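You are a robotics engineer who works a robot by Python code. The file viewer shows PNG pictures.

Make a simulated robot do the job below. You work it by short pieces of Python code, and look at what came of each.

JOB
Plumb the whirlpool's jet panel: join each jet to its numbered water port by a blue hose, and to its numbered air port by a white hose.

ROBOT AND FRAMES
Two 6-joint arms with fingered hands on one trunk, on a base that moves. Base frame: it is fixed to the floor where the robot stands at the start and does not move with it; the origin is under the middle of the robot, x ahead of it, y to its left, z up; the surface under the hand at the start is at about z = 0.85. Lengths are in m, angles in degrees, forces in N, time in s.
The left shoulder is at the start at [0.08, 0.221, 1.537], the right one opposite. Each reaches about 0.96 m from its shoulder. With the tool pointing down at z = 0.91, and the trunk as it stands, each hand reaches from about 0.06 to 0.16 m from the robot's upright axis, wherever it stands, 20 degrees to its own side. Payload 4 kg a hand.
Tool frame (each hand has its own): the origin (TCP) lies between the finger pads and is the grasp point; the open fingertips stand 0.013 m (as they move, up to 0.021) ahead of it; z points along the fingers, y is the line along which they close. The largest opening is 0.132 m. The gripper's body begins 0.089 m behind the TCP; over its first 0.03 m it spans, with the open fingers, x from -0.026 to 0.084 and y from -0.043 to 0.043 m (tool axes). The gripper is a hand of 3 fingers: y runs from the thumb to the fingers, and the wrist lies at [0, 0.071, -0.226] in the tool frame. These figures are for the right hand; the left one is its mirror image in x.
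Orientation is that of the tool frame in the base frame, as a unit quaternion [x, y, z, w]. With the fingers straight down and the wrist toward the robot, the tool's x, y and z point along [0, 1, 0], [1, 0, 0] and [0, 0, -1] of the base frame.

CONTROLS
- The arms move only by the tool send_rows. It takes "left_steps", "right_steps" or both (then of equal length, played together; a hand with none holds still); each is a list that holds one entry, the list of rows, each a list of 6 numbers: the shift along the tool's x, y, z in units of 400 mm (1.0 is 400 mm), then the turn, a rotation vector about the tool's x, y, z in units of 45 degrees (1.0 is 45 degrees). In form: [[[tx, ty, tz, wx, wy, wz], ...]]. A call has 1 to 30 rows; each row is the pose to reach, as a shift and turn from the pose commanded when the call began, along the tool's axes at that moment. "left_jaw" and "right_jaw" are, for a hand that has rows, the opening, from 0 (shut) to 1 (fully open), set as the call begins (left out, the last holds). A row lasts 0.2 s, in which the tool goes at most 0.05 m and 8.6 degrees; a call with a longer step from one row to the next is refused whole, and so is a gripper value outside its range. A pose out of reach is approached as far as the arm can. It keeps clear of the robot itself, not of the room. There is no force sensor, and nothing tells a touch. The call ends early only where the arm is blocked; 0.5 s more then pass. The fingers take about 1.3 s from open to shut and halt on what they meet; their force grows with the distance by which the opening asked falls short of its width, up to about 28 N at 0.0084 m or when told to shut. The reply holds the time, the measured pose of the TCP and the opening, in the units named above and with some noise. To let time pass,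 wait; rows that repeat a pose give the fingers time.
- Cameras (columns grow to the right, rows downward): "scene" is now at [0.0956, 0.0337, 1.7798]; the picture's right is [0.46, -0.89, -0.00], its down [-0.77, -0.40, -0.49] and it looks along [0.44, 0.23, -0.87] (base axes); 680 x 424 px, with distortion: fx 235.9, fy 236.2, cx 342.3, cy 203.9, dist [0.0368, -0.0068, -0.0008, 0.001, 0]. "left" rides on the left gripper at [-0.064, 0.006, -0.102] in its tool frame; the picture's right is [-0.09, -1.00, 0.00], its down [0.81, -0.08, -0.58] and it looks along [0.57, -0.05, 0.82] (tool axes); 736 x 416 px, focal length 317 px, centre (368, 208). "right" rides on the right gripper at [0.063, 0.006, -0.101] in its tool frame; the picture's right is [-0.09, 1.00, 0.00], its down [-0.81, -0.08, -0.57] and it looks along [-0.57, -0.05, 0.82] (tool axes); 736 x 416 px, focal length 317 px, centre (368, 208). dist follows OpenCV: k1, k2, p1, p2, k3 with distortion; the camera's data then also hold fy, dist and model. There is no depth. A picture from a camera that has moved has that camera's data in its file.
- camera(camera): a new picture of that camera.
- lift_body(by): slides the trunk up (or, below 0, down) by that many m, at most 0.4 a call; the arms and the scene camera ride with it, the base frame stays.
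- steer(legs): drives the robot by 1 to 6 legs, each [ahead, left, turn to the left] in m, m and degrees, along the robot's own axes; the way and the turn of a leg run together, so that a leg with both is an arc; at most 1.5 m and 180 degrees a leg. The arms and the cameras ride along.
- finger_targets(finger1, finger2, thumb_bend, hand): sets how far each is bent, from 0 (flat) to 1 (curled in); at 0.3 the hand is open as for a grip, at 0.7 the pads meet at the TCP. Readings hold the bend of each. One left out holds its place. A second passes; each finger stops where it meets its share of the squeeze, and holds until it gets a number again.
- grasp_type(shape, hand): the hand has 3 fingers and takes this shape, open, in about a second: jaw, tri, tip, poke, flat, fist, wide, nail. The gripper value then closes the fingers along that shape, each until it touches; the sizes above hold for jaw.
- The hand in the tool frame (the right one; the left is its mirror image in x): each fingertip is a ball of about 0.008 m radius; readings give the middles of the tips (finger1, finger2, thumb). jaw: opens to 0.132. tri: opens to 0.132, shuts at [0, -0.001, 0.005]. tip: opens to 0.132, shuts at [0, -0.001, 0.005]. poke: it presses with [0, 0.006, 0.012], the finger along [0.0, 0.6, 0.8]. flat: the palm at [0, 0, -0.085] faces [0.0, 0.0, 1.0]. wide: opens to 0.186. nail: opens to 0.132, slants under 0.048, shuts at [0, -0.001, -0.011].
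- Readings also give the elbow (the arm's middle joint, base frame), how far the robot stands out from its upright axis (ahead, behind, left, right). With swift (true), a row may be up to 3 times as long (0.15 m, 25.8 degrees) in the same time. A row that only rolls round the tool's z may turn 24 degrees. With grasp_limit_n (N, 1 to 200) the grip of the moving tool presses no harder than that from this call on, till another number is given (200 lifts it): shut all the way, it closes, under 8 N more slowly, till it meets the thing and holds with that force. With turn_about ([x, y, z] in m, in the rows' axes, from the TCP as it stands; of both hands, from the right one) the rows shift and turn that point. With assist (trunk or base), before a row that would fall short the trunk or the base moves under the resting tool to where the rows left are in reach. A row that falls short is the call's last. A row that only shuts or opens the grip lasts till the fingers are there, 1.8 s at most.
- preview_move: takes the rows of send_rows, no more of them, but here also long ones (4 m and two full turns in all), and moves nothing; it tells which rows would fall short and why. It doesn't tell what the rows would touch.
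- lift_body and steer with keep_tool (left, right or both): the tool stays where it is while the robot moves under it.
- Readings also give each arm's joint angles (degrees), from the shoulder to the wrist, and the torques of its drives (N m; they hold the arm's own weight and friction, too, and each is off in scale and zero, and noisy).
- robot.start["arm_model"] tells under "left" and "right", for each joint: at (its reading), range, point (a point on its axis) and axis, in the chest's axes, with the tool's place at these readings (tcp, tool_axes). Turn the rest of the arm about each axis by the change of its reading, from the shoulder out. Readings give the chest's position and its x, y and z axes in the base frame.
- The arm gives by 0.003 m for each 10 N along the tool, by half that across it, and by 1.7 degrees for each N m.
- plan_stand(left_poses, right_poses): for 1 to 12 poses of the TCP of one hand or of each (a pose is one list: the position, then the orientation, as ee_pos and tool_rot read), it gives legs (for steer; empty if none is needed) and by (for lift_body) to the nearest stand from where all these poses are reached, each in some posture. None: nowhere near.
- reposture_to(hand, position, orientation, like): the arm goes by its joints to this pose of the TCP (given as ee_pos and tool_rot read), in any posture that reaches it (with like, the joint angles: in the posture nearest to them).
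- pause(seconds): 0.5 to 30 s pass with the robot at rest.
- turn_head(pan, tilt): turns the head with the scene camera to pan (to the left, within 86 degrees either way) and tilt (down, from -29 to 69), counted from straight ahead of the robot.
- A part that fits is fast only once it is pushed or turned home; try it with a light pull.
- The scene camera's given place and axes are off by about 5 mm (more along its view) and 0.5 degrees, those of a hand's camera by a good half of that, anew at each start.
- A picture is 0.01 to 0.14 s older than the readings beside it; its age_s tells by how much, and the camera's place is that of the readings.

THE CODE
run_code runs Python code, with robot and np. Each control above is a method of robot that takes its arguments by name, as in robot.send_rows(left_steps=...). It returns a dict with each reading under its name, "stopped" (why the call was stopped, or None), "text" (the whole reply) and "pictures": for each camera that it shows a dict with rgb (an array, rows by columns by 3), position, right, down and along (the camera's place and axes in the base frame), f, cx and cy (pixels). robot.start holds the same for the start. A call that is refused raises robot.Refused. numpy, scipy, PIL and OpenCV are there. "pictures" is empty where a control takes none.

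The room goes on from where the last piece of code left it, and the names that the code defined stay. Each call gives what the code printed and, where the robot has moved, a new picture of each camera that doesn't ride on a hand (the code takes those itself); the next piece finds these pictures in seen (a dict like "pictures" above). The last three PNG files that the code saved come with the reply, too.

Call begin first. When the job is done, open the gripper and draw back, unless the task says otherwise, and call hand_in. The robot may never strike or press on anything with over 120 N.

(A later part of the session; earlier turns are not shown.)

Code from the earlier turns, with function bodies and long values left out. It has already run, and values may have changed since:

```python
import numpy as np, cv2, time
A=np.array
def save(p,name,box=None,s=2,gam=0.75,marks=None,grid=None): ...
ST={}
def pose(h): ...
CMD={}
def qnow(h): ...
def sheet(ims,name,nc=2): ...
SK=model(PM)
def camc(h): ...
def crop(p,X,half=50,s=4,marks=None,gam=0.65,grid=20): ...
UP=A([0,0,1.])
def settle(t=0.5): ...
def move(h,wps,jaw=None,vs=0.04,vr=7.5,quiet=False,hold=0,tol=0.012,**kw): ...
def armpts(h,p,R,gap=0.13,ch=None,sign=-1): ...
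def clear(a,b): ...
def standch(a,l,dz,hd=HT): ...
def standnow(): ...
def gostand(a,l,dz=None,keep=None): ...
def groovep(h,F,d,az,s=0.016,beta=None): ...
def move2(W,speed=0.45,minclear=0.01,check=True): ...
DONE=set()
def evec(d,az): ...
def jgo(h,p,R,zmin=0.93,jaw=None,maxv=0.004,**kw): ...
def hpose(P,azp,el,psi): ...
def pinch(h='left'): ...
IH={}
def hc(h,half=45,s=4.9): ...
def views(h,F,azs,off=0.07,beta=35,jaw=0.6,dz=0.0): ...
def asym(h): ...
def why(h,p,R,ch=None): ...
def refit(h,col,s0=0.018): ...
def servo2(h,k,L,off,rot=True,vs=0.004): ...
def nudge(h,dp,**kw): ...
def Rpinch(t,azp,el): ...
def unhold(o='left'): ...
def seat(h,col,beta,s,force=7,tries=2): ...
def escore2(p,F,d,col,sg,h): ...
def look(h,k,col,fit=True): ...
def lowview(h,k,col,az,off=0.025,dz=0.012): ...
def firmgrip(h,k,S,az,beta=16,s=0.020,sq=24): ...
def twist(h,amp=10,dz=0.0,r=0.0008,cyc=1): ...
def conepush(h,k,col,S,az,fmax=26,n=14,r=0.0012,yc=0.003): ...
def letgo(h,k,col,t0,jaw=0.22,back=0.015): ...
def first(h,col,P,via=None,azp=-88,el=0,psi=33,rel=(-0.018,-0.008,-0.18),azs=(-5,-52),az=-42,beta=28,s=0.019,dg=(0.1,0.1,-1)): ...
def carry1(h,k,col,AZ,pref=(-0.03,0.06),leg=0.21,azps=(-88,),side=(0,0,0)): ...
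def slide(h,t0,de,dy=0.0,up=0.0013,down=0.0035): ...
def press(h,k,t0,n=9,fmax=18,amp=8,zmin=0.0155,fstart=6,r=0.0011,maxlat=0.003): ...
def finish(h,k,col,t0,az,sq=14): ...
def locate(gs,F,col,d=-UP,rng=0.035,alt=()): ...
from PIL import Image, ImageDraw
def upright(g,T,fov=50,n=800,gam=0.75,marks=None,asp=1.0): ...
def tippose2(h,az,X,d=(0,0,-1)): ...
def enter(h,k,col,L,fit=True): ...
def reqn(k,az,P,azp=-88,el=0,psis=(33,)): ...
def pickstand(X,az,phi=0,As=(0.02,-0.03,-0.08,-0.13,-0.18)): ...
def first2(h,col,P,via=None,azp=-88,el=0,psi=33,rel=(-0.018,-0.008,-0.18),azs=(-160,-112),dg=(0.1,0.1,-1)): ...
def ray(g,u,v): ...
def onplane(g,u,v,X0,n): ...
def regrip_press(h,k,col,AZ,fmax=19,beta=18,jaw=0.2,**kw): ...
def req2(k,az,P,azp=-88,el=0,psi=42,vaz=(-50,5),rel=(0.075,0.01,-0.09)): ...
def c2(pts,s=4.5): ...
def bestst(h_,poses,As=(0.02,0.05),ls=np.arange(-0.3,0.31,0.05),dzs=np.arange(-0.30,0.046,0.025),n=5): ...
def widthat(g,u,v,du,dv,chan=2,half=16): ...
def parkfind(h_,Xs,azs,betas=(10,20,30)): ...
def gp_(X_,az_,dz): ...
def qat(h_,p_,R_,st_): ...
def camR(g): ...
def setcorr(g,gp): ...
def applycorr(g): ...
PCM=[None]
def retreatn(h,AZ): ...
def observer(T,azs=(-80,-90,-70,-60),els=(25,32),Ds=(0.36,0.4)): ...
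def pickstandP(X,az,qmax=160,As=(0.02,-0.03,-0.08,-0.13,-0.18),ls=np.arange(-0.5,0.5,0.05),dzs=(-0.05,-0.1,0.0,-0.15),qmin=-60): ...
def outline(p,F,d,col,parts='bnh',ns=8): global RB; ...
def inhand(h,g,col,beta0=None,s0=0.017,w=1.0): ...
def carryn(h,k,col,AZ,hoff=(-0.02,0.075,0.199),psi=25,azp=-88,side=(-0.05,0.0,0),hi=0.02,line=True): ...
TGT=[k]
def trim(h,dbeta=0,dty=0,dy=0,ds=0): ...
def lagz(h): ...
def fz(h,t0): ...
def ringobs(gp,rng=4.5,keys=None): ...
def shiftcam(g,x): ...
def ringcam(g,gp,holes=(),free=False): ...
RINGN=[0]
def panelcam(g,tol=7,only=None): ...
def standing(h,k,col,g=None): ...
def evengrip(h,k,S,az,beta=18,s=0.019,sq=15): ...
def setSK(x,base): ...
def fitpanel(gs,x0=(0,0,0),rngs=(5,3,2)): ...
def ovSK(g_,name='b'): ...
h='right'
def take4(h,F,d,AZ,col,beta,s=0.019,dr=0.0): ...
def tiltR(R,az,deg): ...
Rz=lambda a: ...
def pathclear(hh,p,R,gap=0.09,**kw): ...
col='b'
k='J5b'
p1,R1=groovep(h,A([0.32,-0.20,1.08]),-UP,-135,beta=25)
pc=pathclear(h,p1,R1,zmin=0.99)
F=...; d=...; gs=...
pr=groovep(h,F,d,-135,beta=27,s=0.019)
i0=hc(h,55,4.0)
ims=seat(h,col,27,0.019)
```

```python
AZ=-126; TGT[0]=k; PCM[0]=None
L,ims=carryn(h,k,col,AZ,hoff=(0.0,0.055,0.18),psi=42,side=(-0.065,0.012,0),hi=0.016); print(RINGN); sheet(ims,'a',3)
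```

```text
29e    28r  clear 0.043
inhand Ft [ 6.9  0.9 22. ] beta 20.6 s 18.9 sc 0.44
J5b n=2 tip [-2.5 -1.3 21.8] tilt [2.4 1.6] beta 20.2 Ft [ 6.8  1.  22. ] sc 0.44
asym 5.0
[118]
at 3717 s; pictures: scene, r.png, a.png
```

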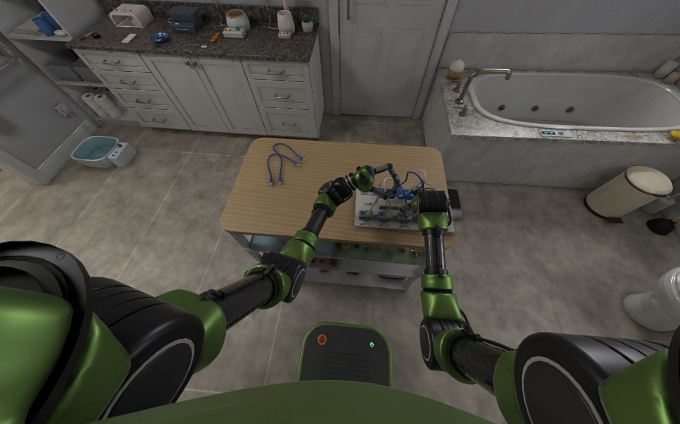

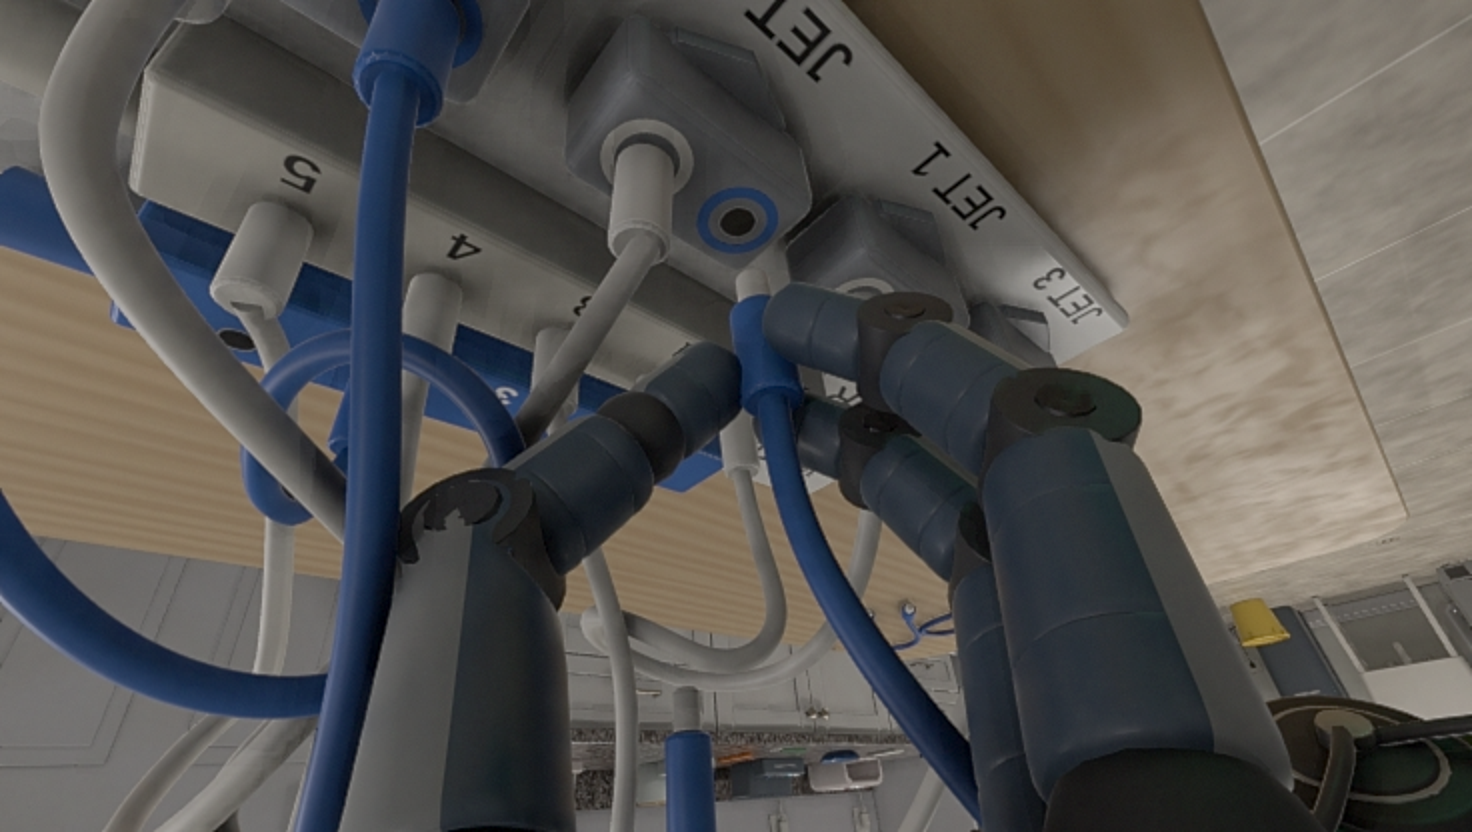

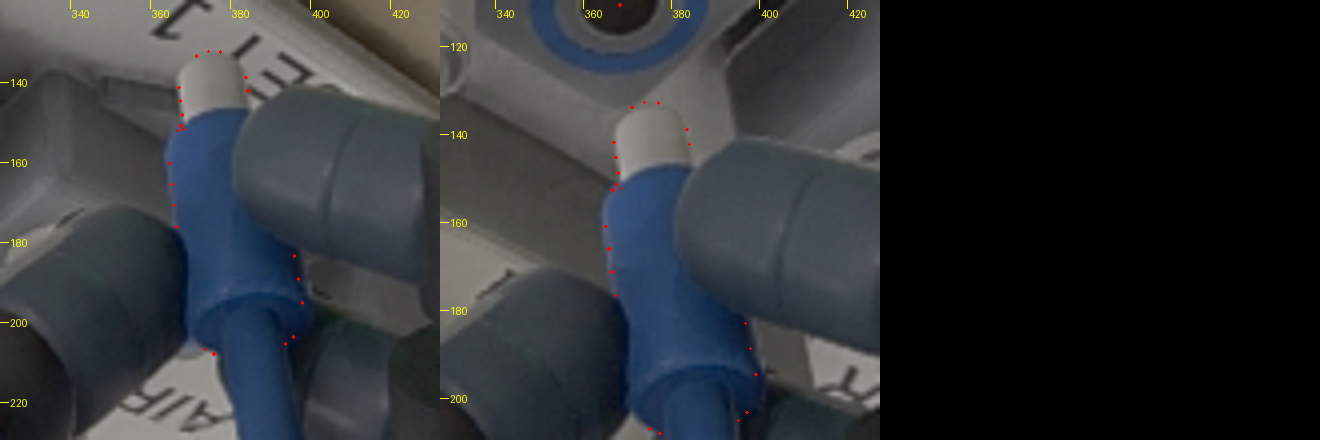

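```python
nudge('left',[0,0,-0.012],vs=0.005,quiet=True)
servo2(h,k,L,UP*0.009); L=look(h,k,col); i0=L['im']
servo2(h,k,L,UP*0.006,vs=0.002); L=look(h,k,col,fit=False); print(asym(h),RINGN,lagz(h)); sheet([i0,L['im']],'a',3)
```

```text
J5b n=2 tip [-0.6  0.5  8.1] tilt [-0.4 -0.6] beta 20.8 Ft [ 7.  1. 22.] sc 0.44
J5b n=1 tip [ 0.2 -1.1  6.4] tilt [-0.3 -0.4] beta 20.8 Ft [ 7.  1. 22.] sc 0.00
0.005 [98] 1.233072367255006
at 3721 s; pictures: scene, a.png
```

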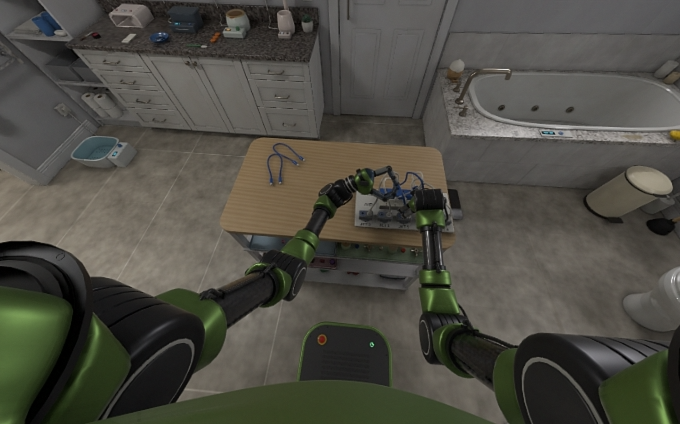

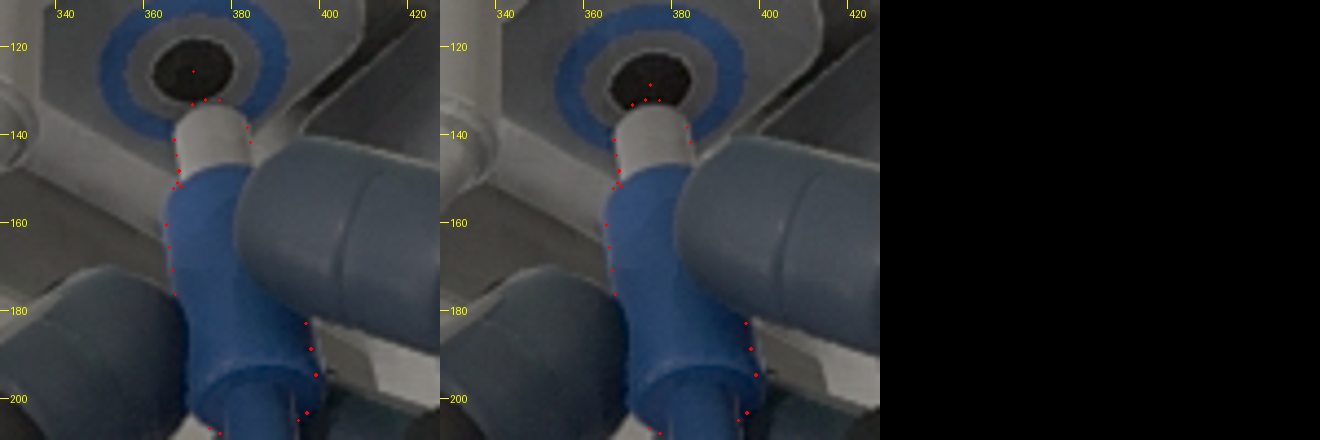

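```python
trim(h,dbeta=-1.3,dy=0.2); L=look(h,k,col,fit=False)
t0,i2=enter(h,k,col,L,fit=False); sheet([i.resize((400,400)) for i in i2],'a',3); print(asym(h))
```

```text
J5b n=1 tip [ 0.5 -0.4  6.4] tilt [0.5 0.7] beta 19.5 Ft [ 6.6  1.2 22.1] sc 0.00
J5b n=0* tip [-1.5 -2.5  2.7] tilt [0.6 0.6] beta 19.5 Ft [ 6.6  1.2 22.1] sc 0.00
J5b n=0* tip [-0.7 -1.2  1.7] tilt [0.6 0.7] beta 19.5 Ft [ 6.6  1.2 22.1] sc 0.00
forces [0.5 1.6 1.9 4.1]
0.0039
at 3727 s; pictures: scene, a.png
```

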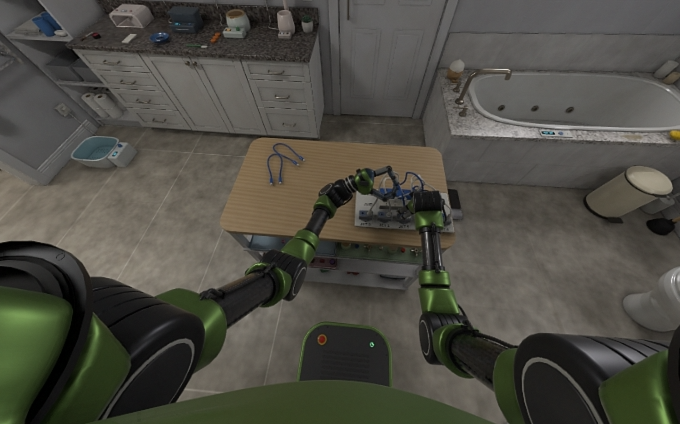

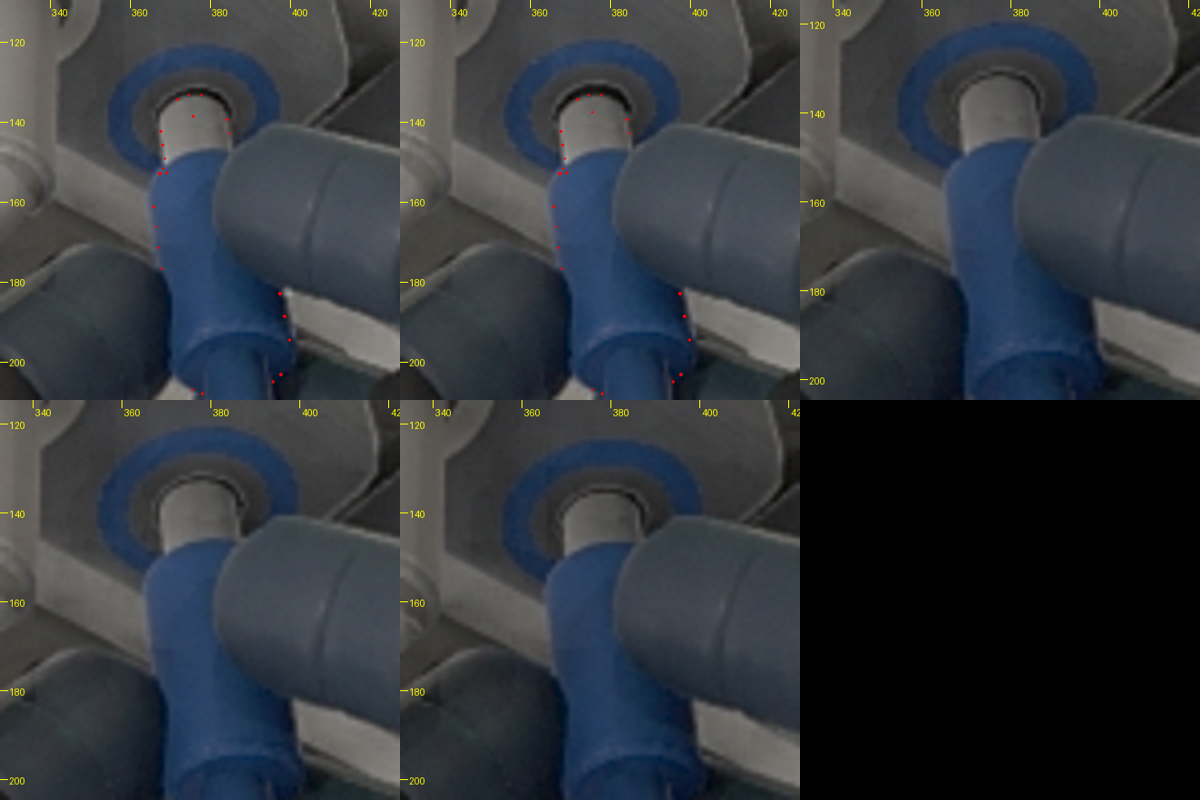

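```python
ims=press(h,k,t0,n=3,fmax=8,fstart=1,amp=5); print(asym(h)*1000)
S=standing(h,k,col); sheet([i.resize((330,330)) for i in ims+[S['im']]],'a',4)
```

```text
3(-1,-1)z25 4(0,0)z23 8(0,-1)z22 [[0.0124, 0.0106, 0.0057], [-0.0117, 0.0067, 0.0036], [0.0001, -0.0096, 0.0036]]
3.9
standing J5b n=0 r=100 gap 4.6 mm tilt [-0.3  1.1] off [ 0.1 -0.1] sc 0.38
at 3736 s; pictures: scene, a.png
```

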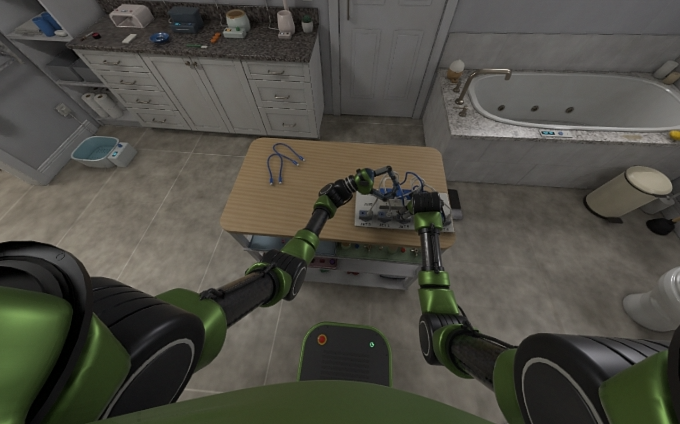

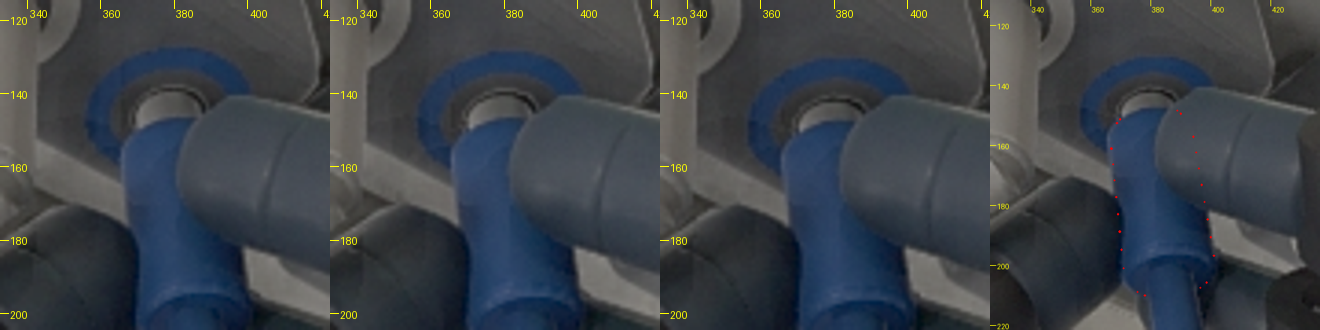

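```python
move(h,CMD[h],jaw=0,hold=3,grasp_limit_n=15,quiet=True); settle(); print(asym(h))
ims=press(h,k,t0,n=6,fmax=20,amp=6,zmin=0.0155); S,i2=letgo(h,k,col,t0,jaw=0.18,back=0.01); sheet([i.resize((330,330)) for i in ims[-5:]+i2+[crop(S['gp'],SK[k]+UP*0.008,30,7.3)]],'a',4); save(S['gp'],'r')
```

```text
0.0052
7(1,-1)z20 8(2,-2)z18 9(-1,-0)z16 13(1,-2)z16 16(-3,-3)z15 [[0.0121, 0.0128, 0.0049], [-0.0117, 0.0038, 0.0039], [-0.0002, -0.0081, 0.0019]]
standing J5b n=0 r=106 gap -0.1 mm tilt [0.8 0.4] off [-0.1 -0.1] sc 0.50
at 3758 s; pictures: scene, a.png, r.png
```

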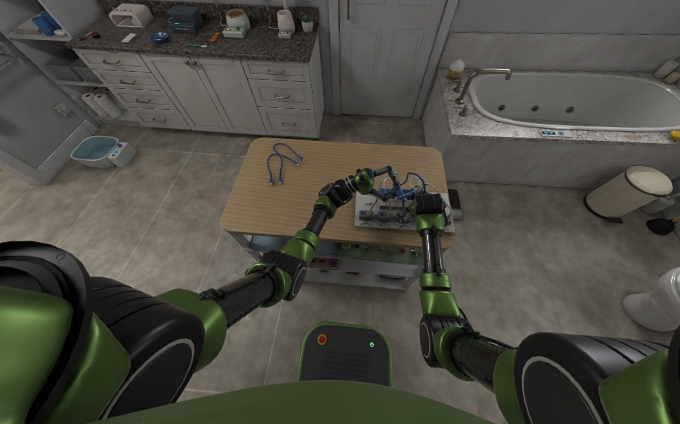

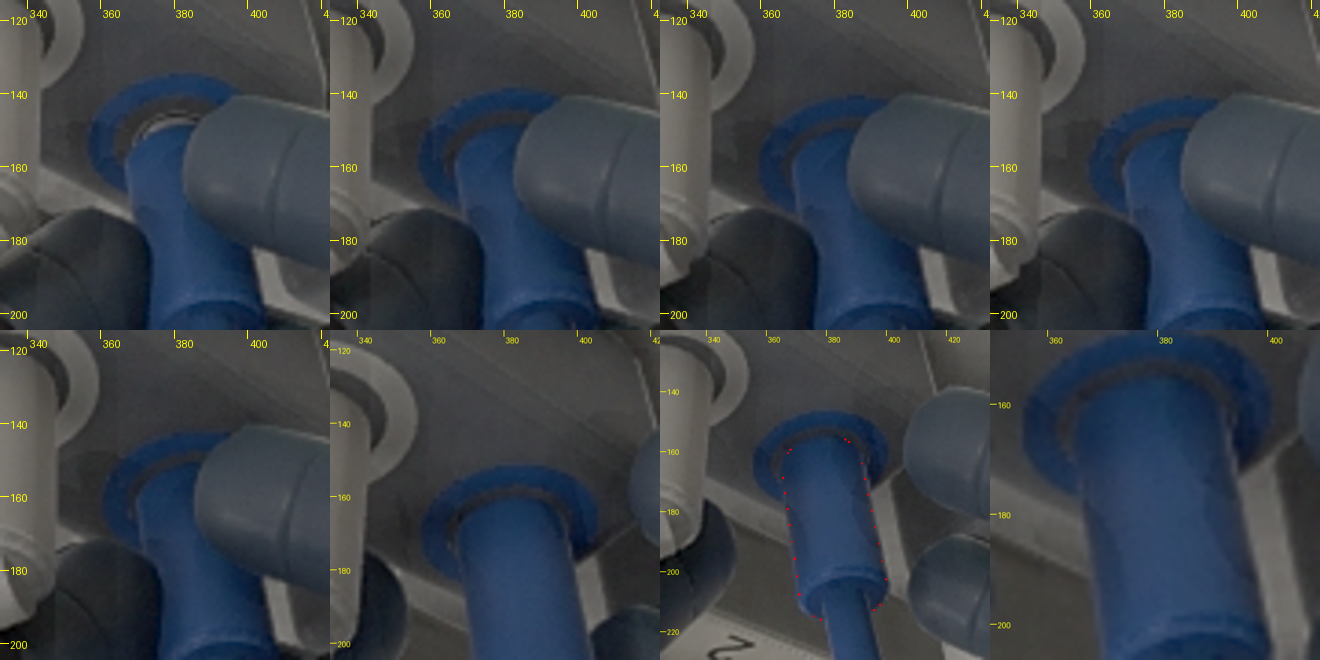

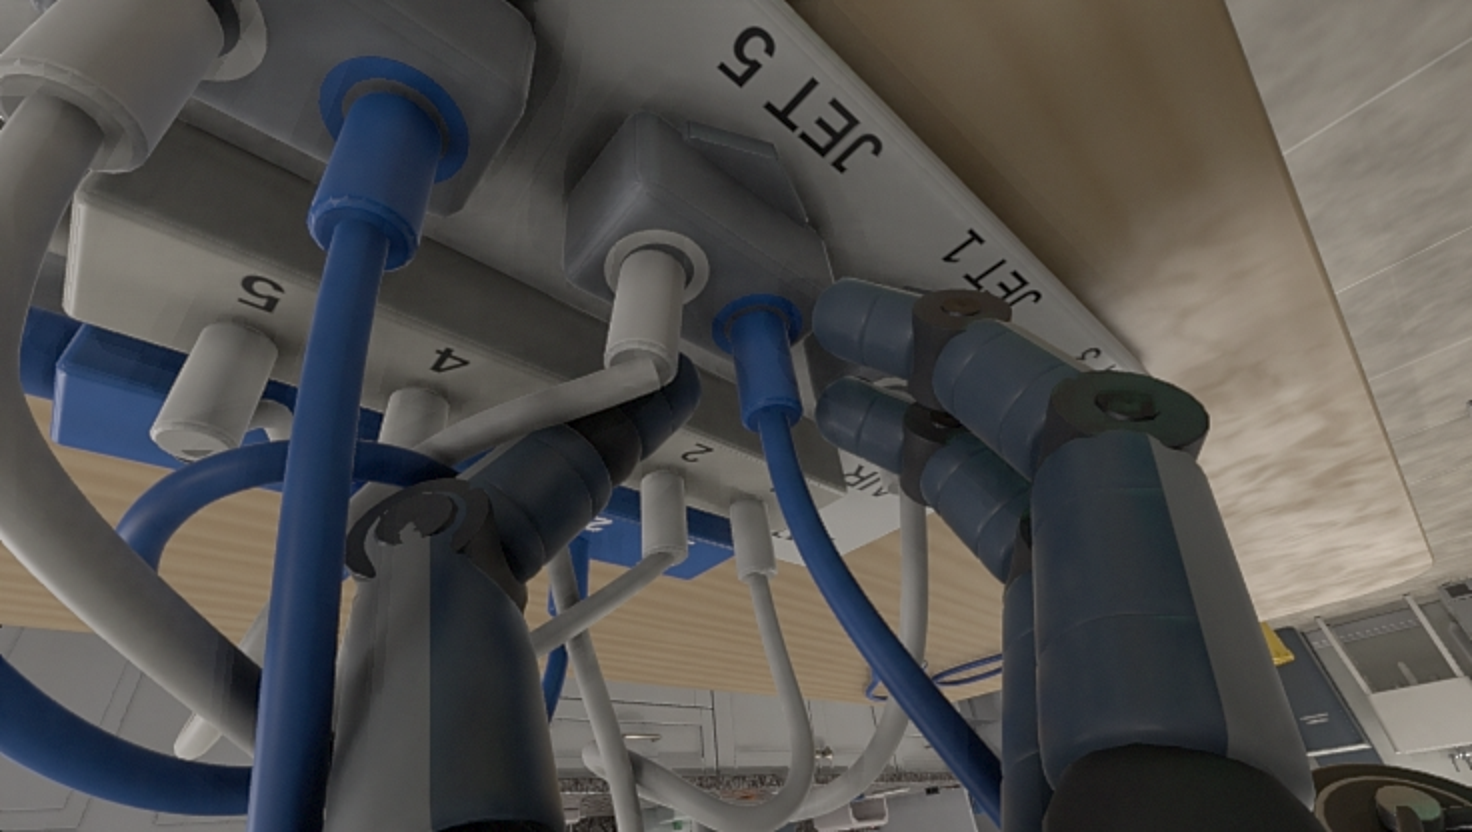

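```python
DONE.add('J5b')
def tipsw(h): 
    p,R=pose(h); return A([p+R.apply(t) for t in ST[h+'_fingertips']])
print((tipsw(h)-SK[k]).round(4), (SK['J5w']-SK[k]).round(4))
def retreatj(h,k):
    p0,R0=CMD[h]; th=tipsw(h)[2]; mid=(SK[k]+SK[k[:2]+'w'])/2; up=max(0.0,SK[k][2]+0.046-th[2]); dy=np.clip(mid[1]-th[1],-0.01,0.012)
    ims=[]
    move2({h:[(p0+A([0,dy*0.6,up]),R0)]},speed=0.1); settle(0.3); ims.append(camc(h)['rgb'])
    move2({h:[(p0+A([-0.03,dy-0.004,up+0.004]),R0)]},speed=0.12); settle(0.3); ims.append(camc(h)['rgb'])
    move2({h:[(p0+A([-0.08,dy-0.015,up+0.015]),R0)]},speed=0.2); settle(0.3); ims.append(camc(h)['rgb'])
    return ims
ims=retreatj(h,k); Image.fromarray(np.vstack(ims)).save('a.png')
```

```text
[[-0.021   0.0003  0.0117]
 [-0.0082  0.0189  0.0186]
 [ 0.019  -0.014   0.014 ]] [ 0.004  -0.0278  0.    ]
Traceback (most recent call last):
  File "code435", line 12, in <module>
    ims=retreatj(h,k); Image.fromarray(np.vstack(ims)).save('a.png')
  File "code435", line 8, in retreatj
    move2({h:[(p0+A([0,dy*0.6,up]),R0)]},speed=0.1); settle(0.3); ims.append(camc(h)['rgb'])
                                                     ~~~~~~^^^^^
Refused: 0.3 is not a number from 0.5 to 30
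at 3760 s; pictures: scene
```

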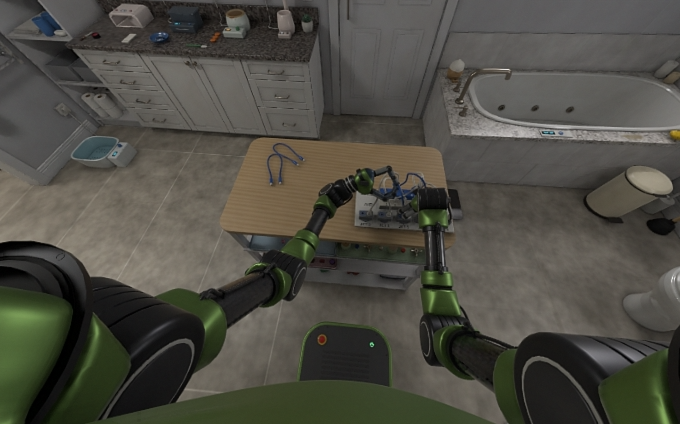

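```python
def retreatj(h,k):
    p0,R0=CMD[h]; th=tipsw(h)[2]; mid=(SK[k]+SK[k[:2]+'w'])/2; up=max(0.0,SK[k][2]+0.044-th[2]); dy=np.clip(mid[1]-th[1],-0.01,0.012)
    ims=[]
    if up>0.002: move2({h:[(p0+A([0,dy*0.6,up]),R0)]},speed=0.1); settle(0.5)
    ims.append(camc(h)['rgb'])
    move2({h:[(p0+A([-0.03,dy-0.004,up+0.004]),R0)]},speed=0.12); settle(0.5); ims.append(camc(h)['rgb'])
    move2({h:[(p0+A([-0.08,dy-0.015,up+0.015]),R0)]},speed=0.2); settle(0.5); ims.append(camc(h)['rgb'])
    return ims
ims=retreatj(h,k); Image.fromarray(np.vstack(ims)).save('a.png')
```

```text
at 3766 s; pictures: scene, a.png
```

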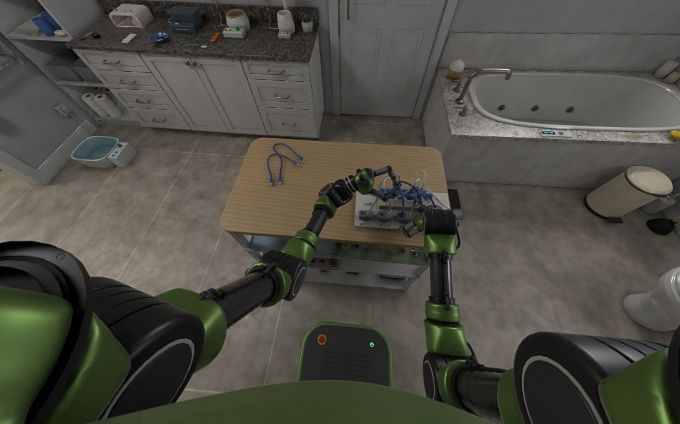

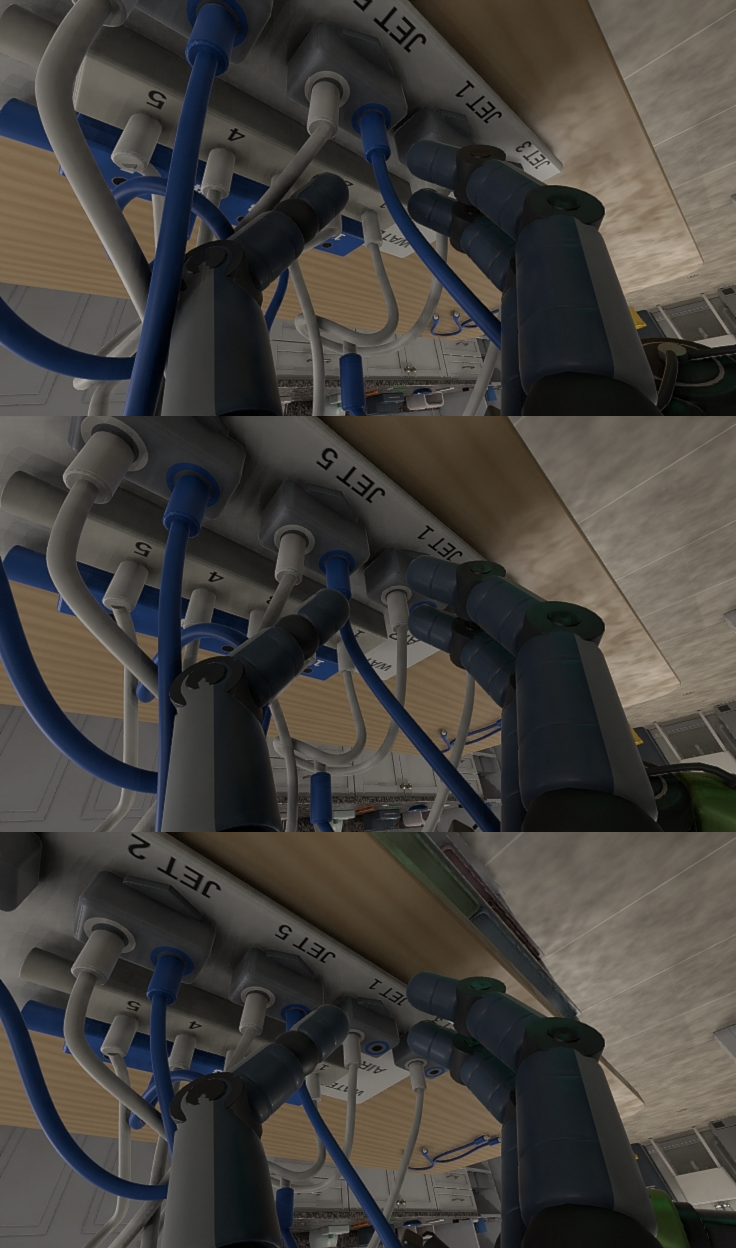

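```python
TGT[0]=None; print(pinch())
p0,R0=CMD[h]; move2({h:[(p0+A([-0.03,-0.05,0.03]),R0),(p0+A([-0.035,-0.15,0.11]),R0)],'left':[hpose([0.43,-0.05,1.11],-88,0,42),hpose([0.435,-0.06,1.12],-88,0,40)]},speed=0.4)
move(h,CMD[h],jaw=0.6,hold=3,quiet=True,grasp_limit_n=200)
p1,R1=parkfind('right',[(0.46,-0.25,1.15),(0.46,-0.28,1.15),(0.5,-0.28,1.15),(0.48,-0.3,1.14)],(-50,-60),betas=(10,20))
pc=pathclear(h,p1,R1,zmin=1.02); print(pc)
for st in[(0,-0.04,0.044),(0,-0.09,0.044),(0.02,-0.09,0.044),(0.02,-0.04,0.044)]:
    print(st,[why('left',*hpose(P,azp,0,psi),standch(*st)) for P,azp,psi in[(pinch(),-88,40),((0.475,-0.09,1.115),-97,48)]],[why(h,*groovep(h,SK['W5'],-UP,az,s=0.019,beta=20),standch(*st)) for az in(-45,-30,-15,0)],[why(h,*groovep(h,A([0.55,-0.07,1.02]),-UP,az,s=0.019,beta=26),standch(*st)) for az in(-15,0,10)])
if pc[-1]>0.01 and pc[0]>1: jgo(h,p1,R1,zmin=1.02); print(qnow(h).round(0))
```

```text
[ 0.4272 -0.0356  1.0876]
[(np.float64(13.918379272007215), (0.5, -0.28, 1.15), -60, 10), (np.float64(13.023289870752222), (0.5, -0.28, 1.15), -60, 20), (np.float64(12.525088579430104), (0.48, -0.3, 1.14), -60, 10)]
(12, 3, array([  24.,   38.,   90.,   34., -101.,  153.]), np.float64(0.028))
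(0, -0.04, 0.044) ['  20e ', '  32e '] ['  37e ', '  35r ', '  24r ', '  15r '] ['  186 ', '  116 ', '   66 ']
(0, -0.09, 0.044) ['  19e ', '  30e '] ['  36e ', '  37r ', '  26r ', '  16r '] ['  236 ', '  156 ', '  106 ']
(0.02, -0.09, 0.044) ['  16e ', '  27e '] ['  33e ', '  38e ', '  326 ', '  25r '] ['  226 ', '  146 ', '   96 ']
(0.02, -0.04, 0.044) ['  17e ', '  28e '] ['  34e ', '  366 ', '  286 ', '  216 '] ['  176 ', '  106 ', '   56 ']
[  24.   38.   91.   35. -102.  153.]
at 3788 s; pictures: scene
```

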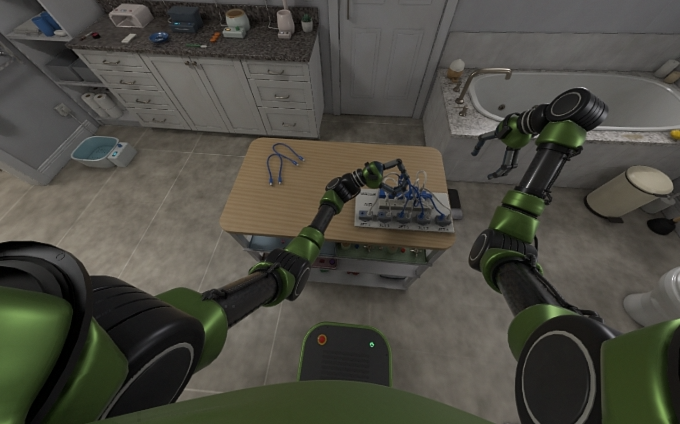

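```python
pb=pinch(); gostand(0.0,-0.07,standnow()[2],keep='left'); gostand(0.0,-0.07,0.044,keep='left'); print(pinch()-pb,CMD[h][0],standnow())
if standnow()[2]<0.035: gostand(0.0,-0.07,0.044,keep='left'); print(standnow())
P2=A([0.478,-0.085,1.117])
move2({'left':hpose(P2,-100,0,48)},speed=0.25); settle(2.0); Fg=pinch()+A([0.082,0.005,-0.093])
gs=views(h,Fg,[-48,-3],off=0.06,beta=28,dz=0.01)
F,d,ims=locate(gs,Fg,col,rng=0.035,alt=[(0.6,-0.1,-0.8)]); print(F-pinch())
sheet(ims,'a',3); save(gs[-1],'r')
```

```text
stand [-0.    -0.066 -0.053  7.7  ]
stand [-0.    -0.066  0.042  7.7  ]
[ 0.0018  0.0006 -0.0015] [ 0.6931 -0.3608  1.2673] (np.float64(-0.00028394454148820156), np.float64(-0.06620913362593833), 0.04180000000000006, 7.7)
view az -48 beta 28 margin 17
view az -3 beta 28 margin 13
locate [ 0.5471 -0.0931  1.0116] [ 0.018   0.0044 -0.9998] [np.float64(0.59), np.float64(0.57)]
[ 0.0691 -0.0081 -0.1054]
at 3807 s; pictures: scene, a.png, r.png
```

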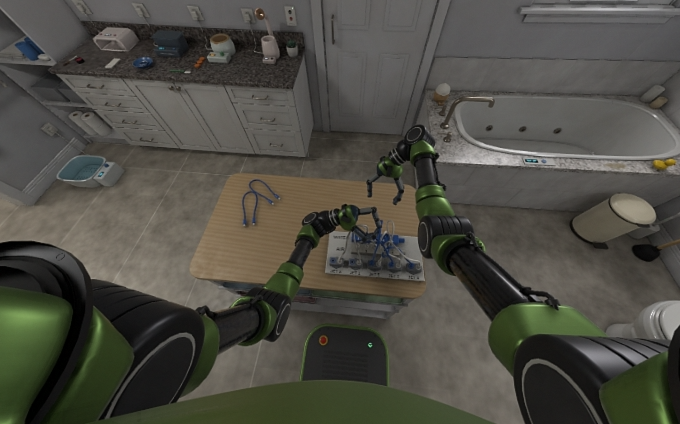

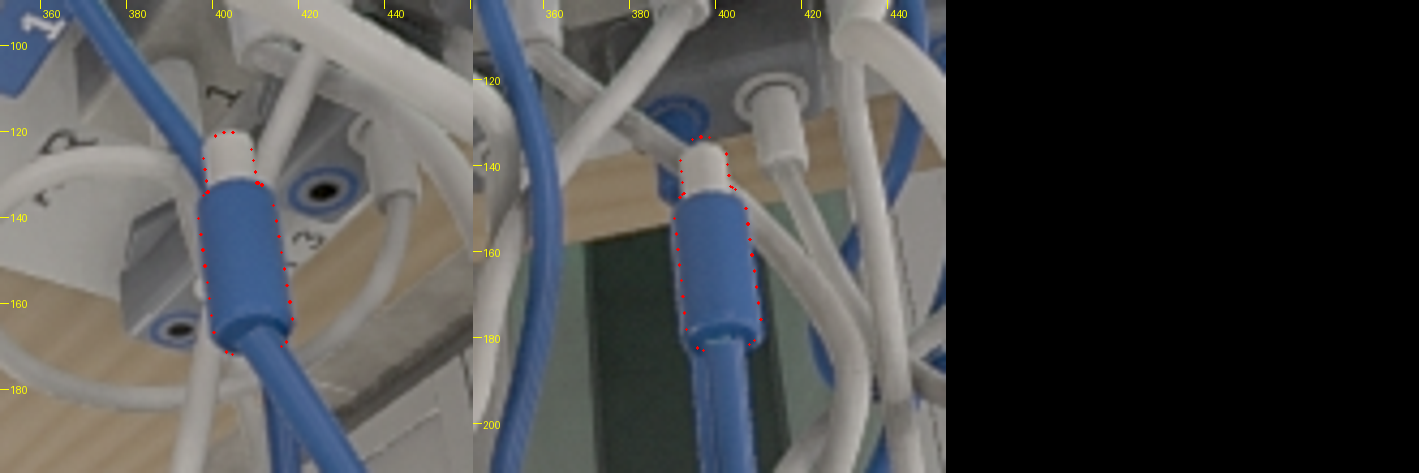

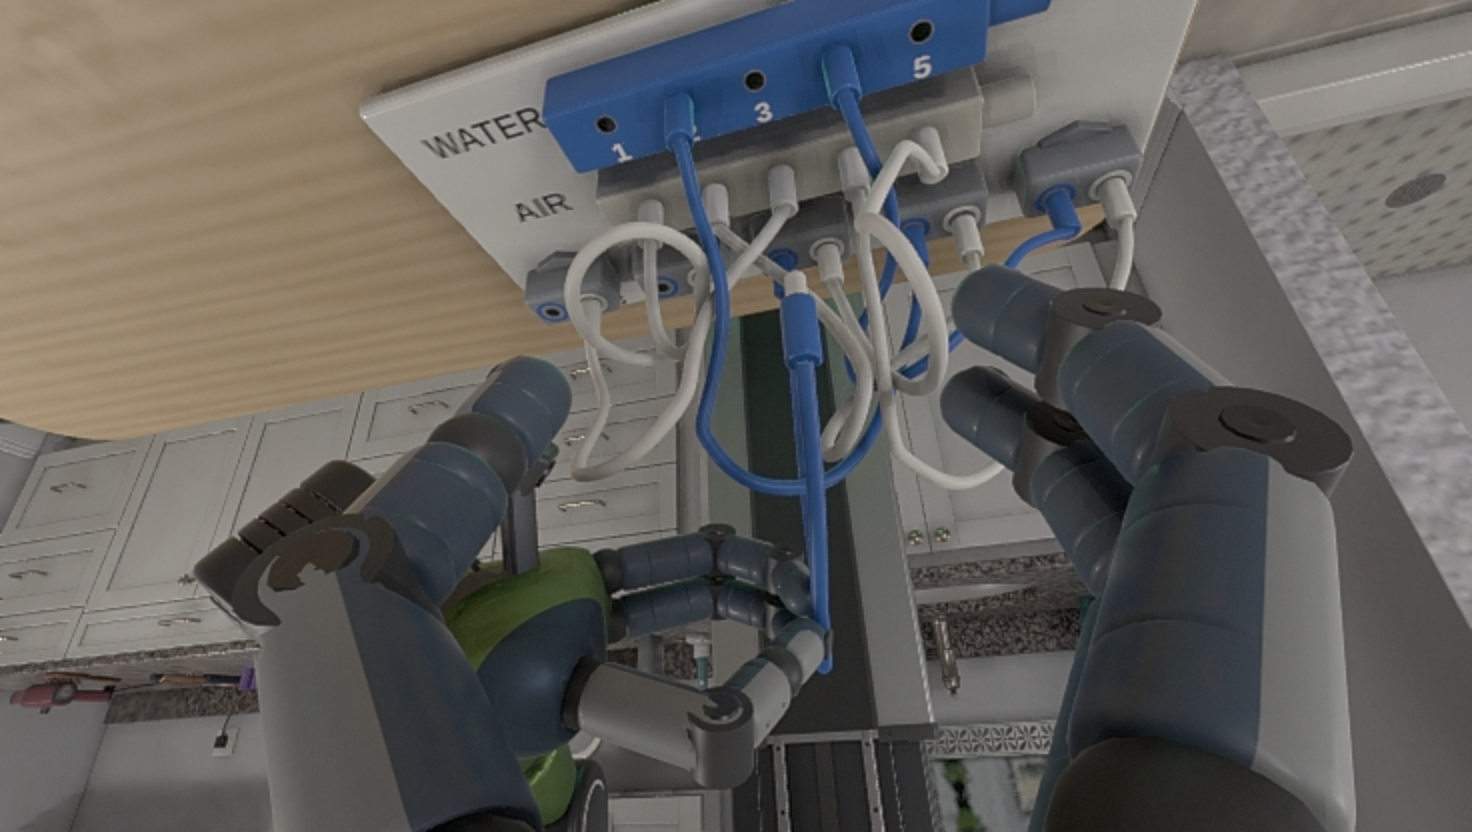

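```python
pr=groovep(h,F,d,0,beta=26); print(why(h,*pr),clear(armpts('left',*CMD['left'],0.0),armpts(h,*pr,0.04)))
ims=take4(h,F,d,0,col,26,s=0.0195,dr=-0.0003); sheet([i.resize((440,440)) for i in ims],'a',3); print(asym(h),IH[h])
```

```text
126  0.023910956505623637
take: shift [-0.2  1.   2. ] depth diff -7.6 sc 0.59
seat: s 19.6 y -0.4 beta 24 sc 0.49
[[0.0119, 0.0103, 0.0047], [-0.0123, 0.0044, 0.0055], [0.0002, -0.0126, 0.0033]] asym 5.9
inhand Ft [ 5.7  1.2 22.6] beta 17.0 s 19.1 sc 0.48
0.0059 (array([0.0057, 0.0012, 0.0226]), array([0.2924, 0.0086, 0.9563]))
at 3820 s; pictures: scene, a.png
```

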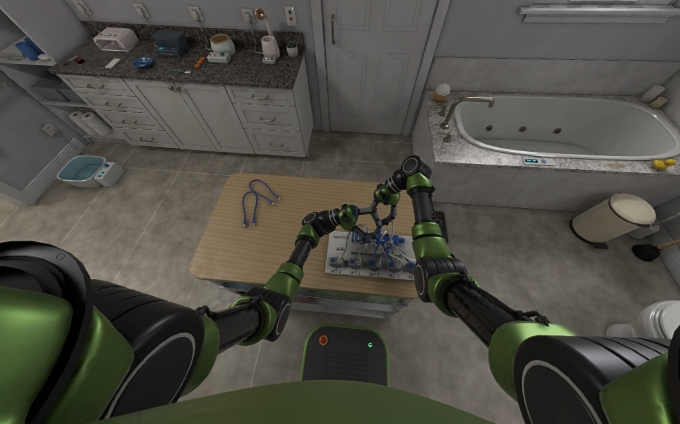

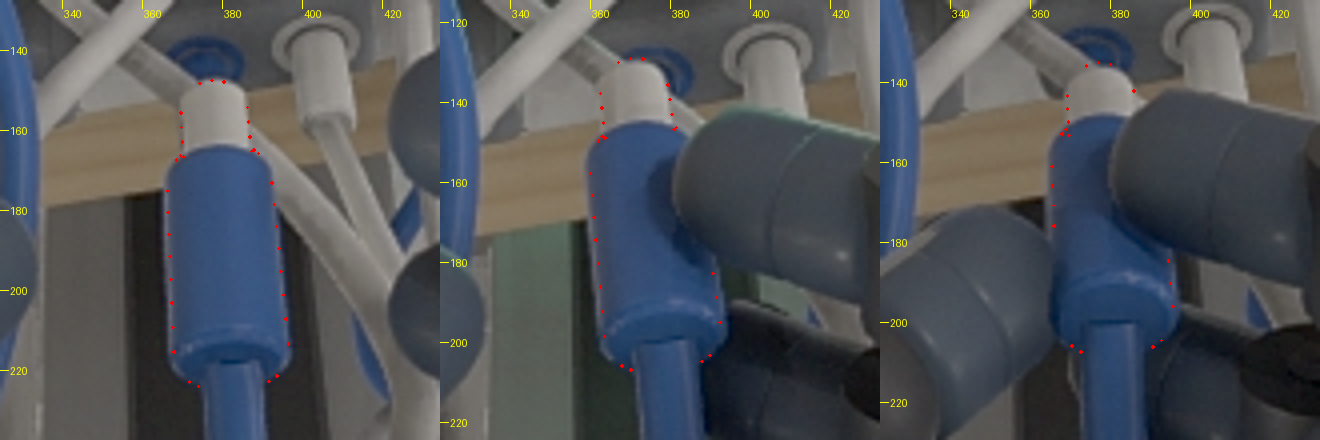

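```python
def reseat(h,col,beta,s,az,d,dx):
    move(h,CMD[h],jaw=0.27,hold=4,quiet=True,grasp_limit_n=200); settle(1.0)
    nudge(h,evec(d,az)*dx,vs=0.002,quiet=True); settle(1.0); i0=hc(h,55,4.0)
    ims=seat(h,col,beta,s); sheet([i.resize((440,440)) for i in [i0]+ims],'a',3); print(asym(h),IH[h])
reseat(h,col,26,0.0195,0,d,0.0016)
```

```text
seat: s 19.3 y -0.7 beta 26 sc 0.50
[[0.0122, 0.0103, 0.0051], [-0.0111, 0.0067, 0.0043], [0.0, -0.0116, 0.0033]] asym 3.6
inhand Ft [ 6.   0.3 22.1] beta 19.3 s 18.5 sc 0.43
0.0036 (array([0.006 , 0.0003, 0.0221]), array([ 0.3283, -0.1197,  0.937 ]))
at 3830 s; pictures: scene, a.png
```

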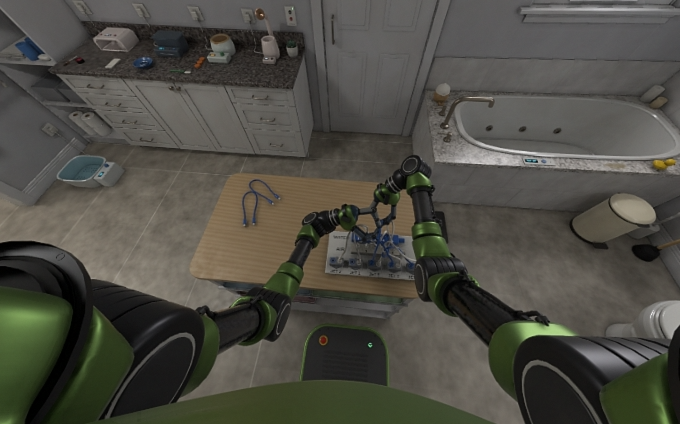

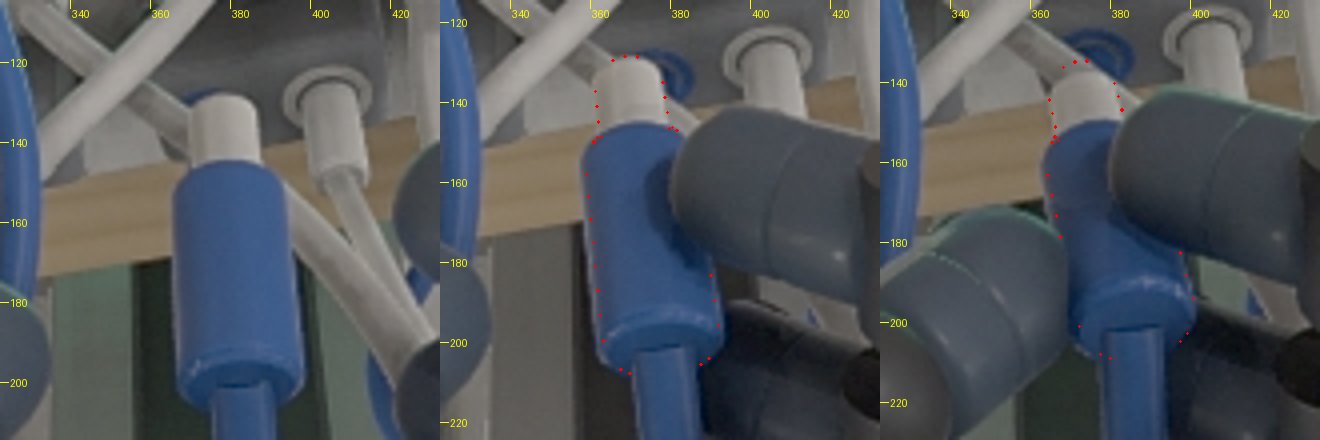

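```python
im=unhold(); i2=refit(h,col); print('asym',asym(h))
T=A([0.54,-0.11,0.97]); gl=observer(T,azs=(-80,-90,-70,-100),Ds=(0.42,0.46))
k='W5'; TGT[0]=k; AZ=-15; print(SK[k])
WP=[(-5,(0.575,-0.105,1.025),(0,0,-1)),(-15,(0.60,-0.15,1.01),(0,0,-1)),(-18,(0.605,-0.168,0.95),(0,0,-1)),(-18,(0.59,-0.168,0.915),(0,0,-1)),(AZ,SK[k]+UP*0.013,(0,0,-1))]
print([why(h,*tippose2(h,*w_)) for w_ in WP]); U=[upright(gl,T,45,600)]
move2({h:[tippose2(h,*w_) for w_ in WP[:2]]},speed=0.25); settle(0.5); U.append(upright(camc('left'),T,45,600))
U.append(refit(h,col).resize((600,600))); print(asym(h)); sheet(U,'a',3); save(camc(h),'r')
```

```text
inhand Ft [ 3.   5.8 22.5] beta 9.3 s 18.3 sc 0.40
asym 0.0045000000000000005
[(-80, 25, 0.46, -120, 15, np.float64(0.206)), (-80, 25, 0.46, -135, 15, np.float64(0.208))]
[ 0.5584 -0.1589  0.8966]
['  196 ', '  236 ', '  316 ', '  356 ', '  336 ']
inhand Ft [ 1.4  0.8 21.2] beta 5.6 s 16.7 sc 0.41
0.0045000000000000005
at 3853 s; pictures: scene, a.png, r.png
```

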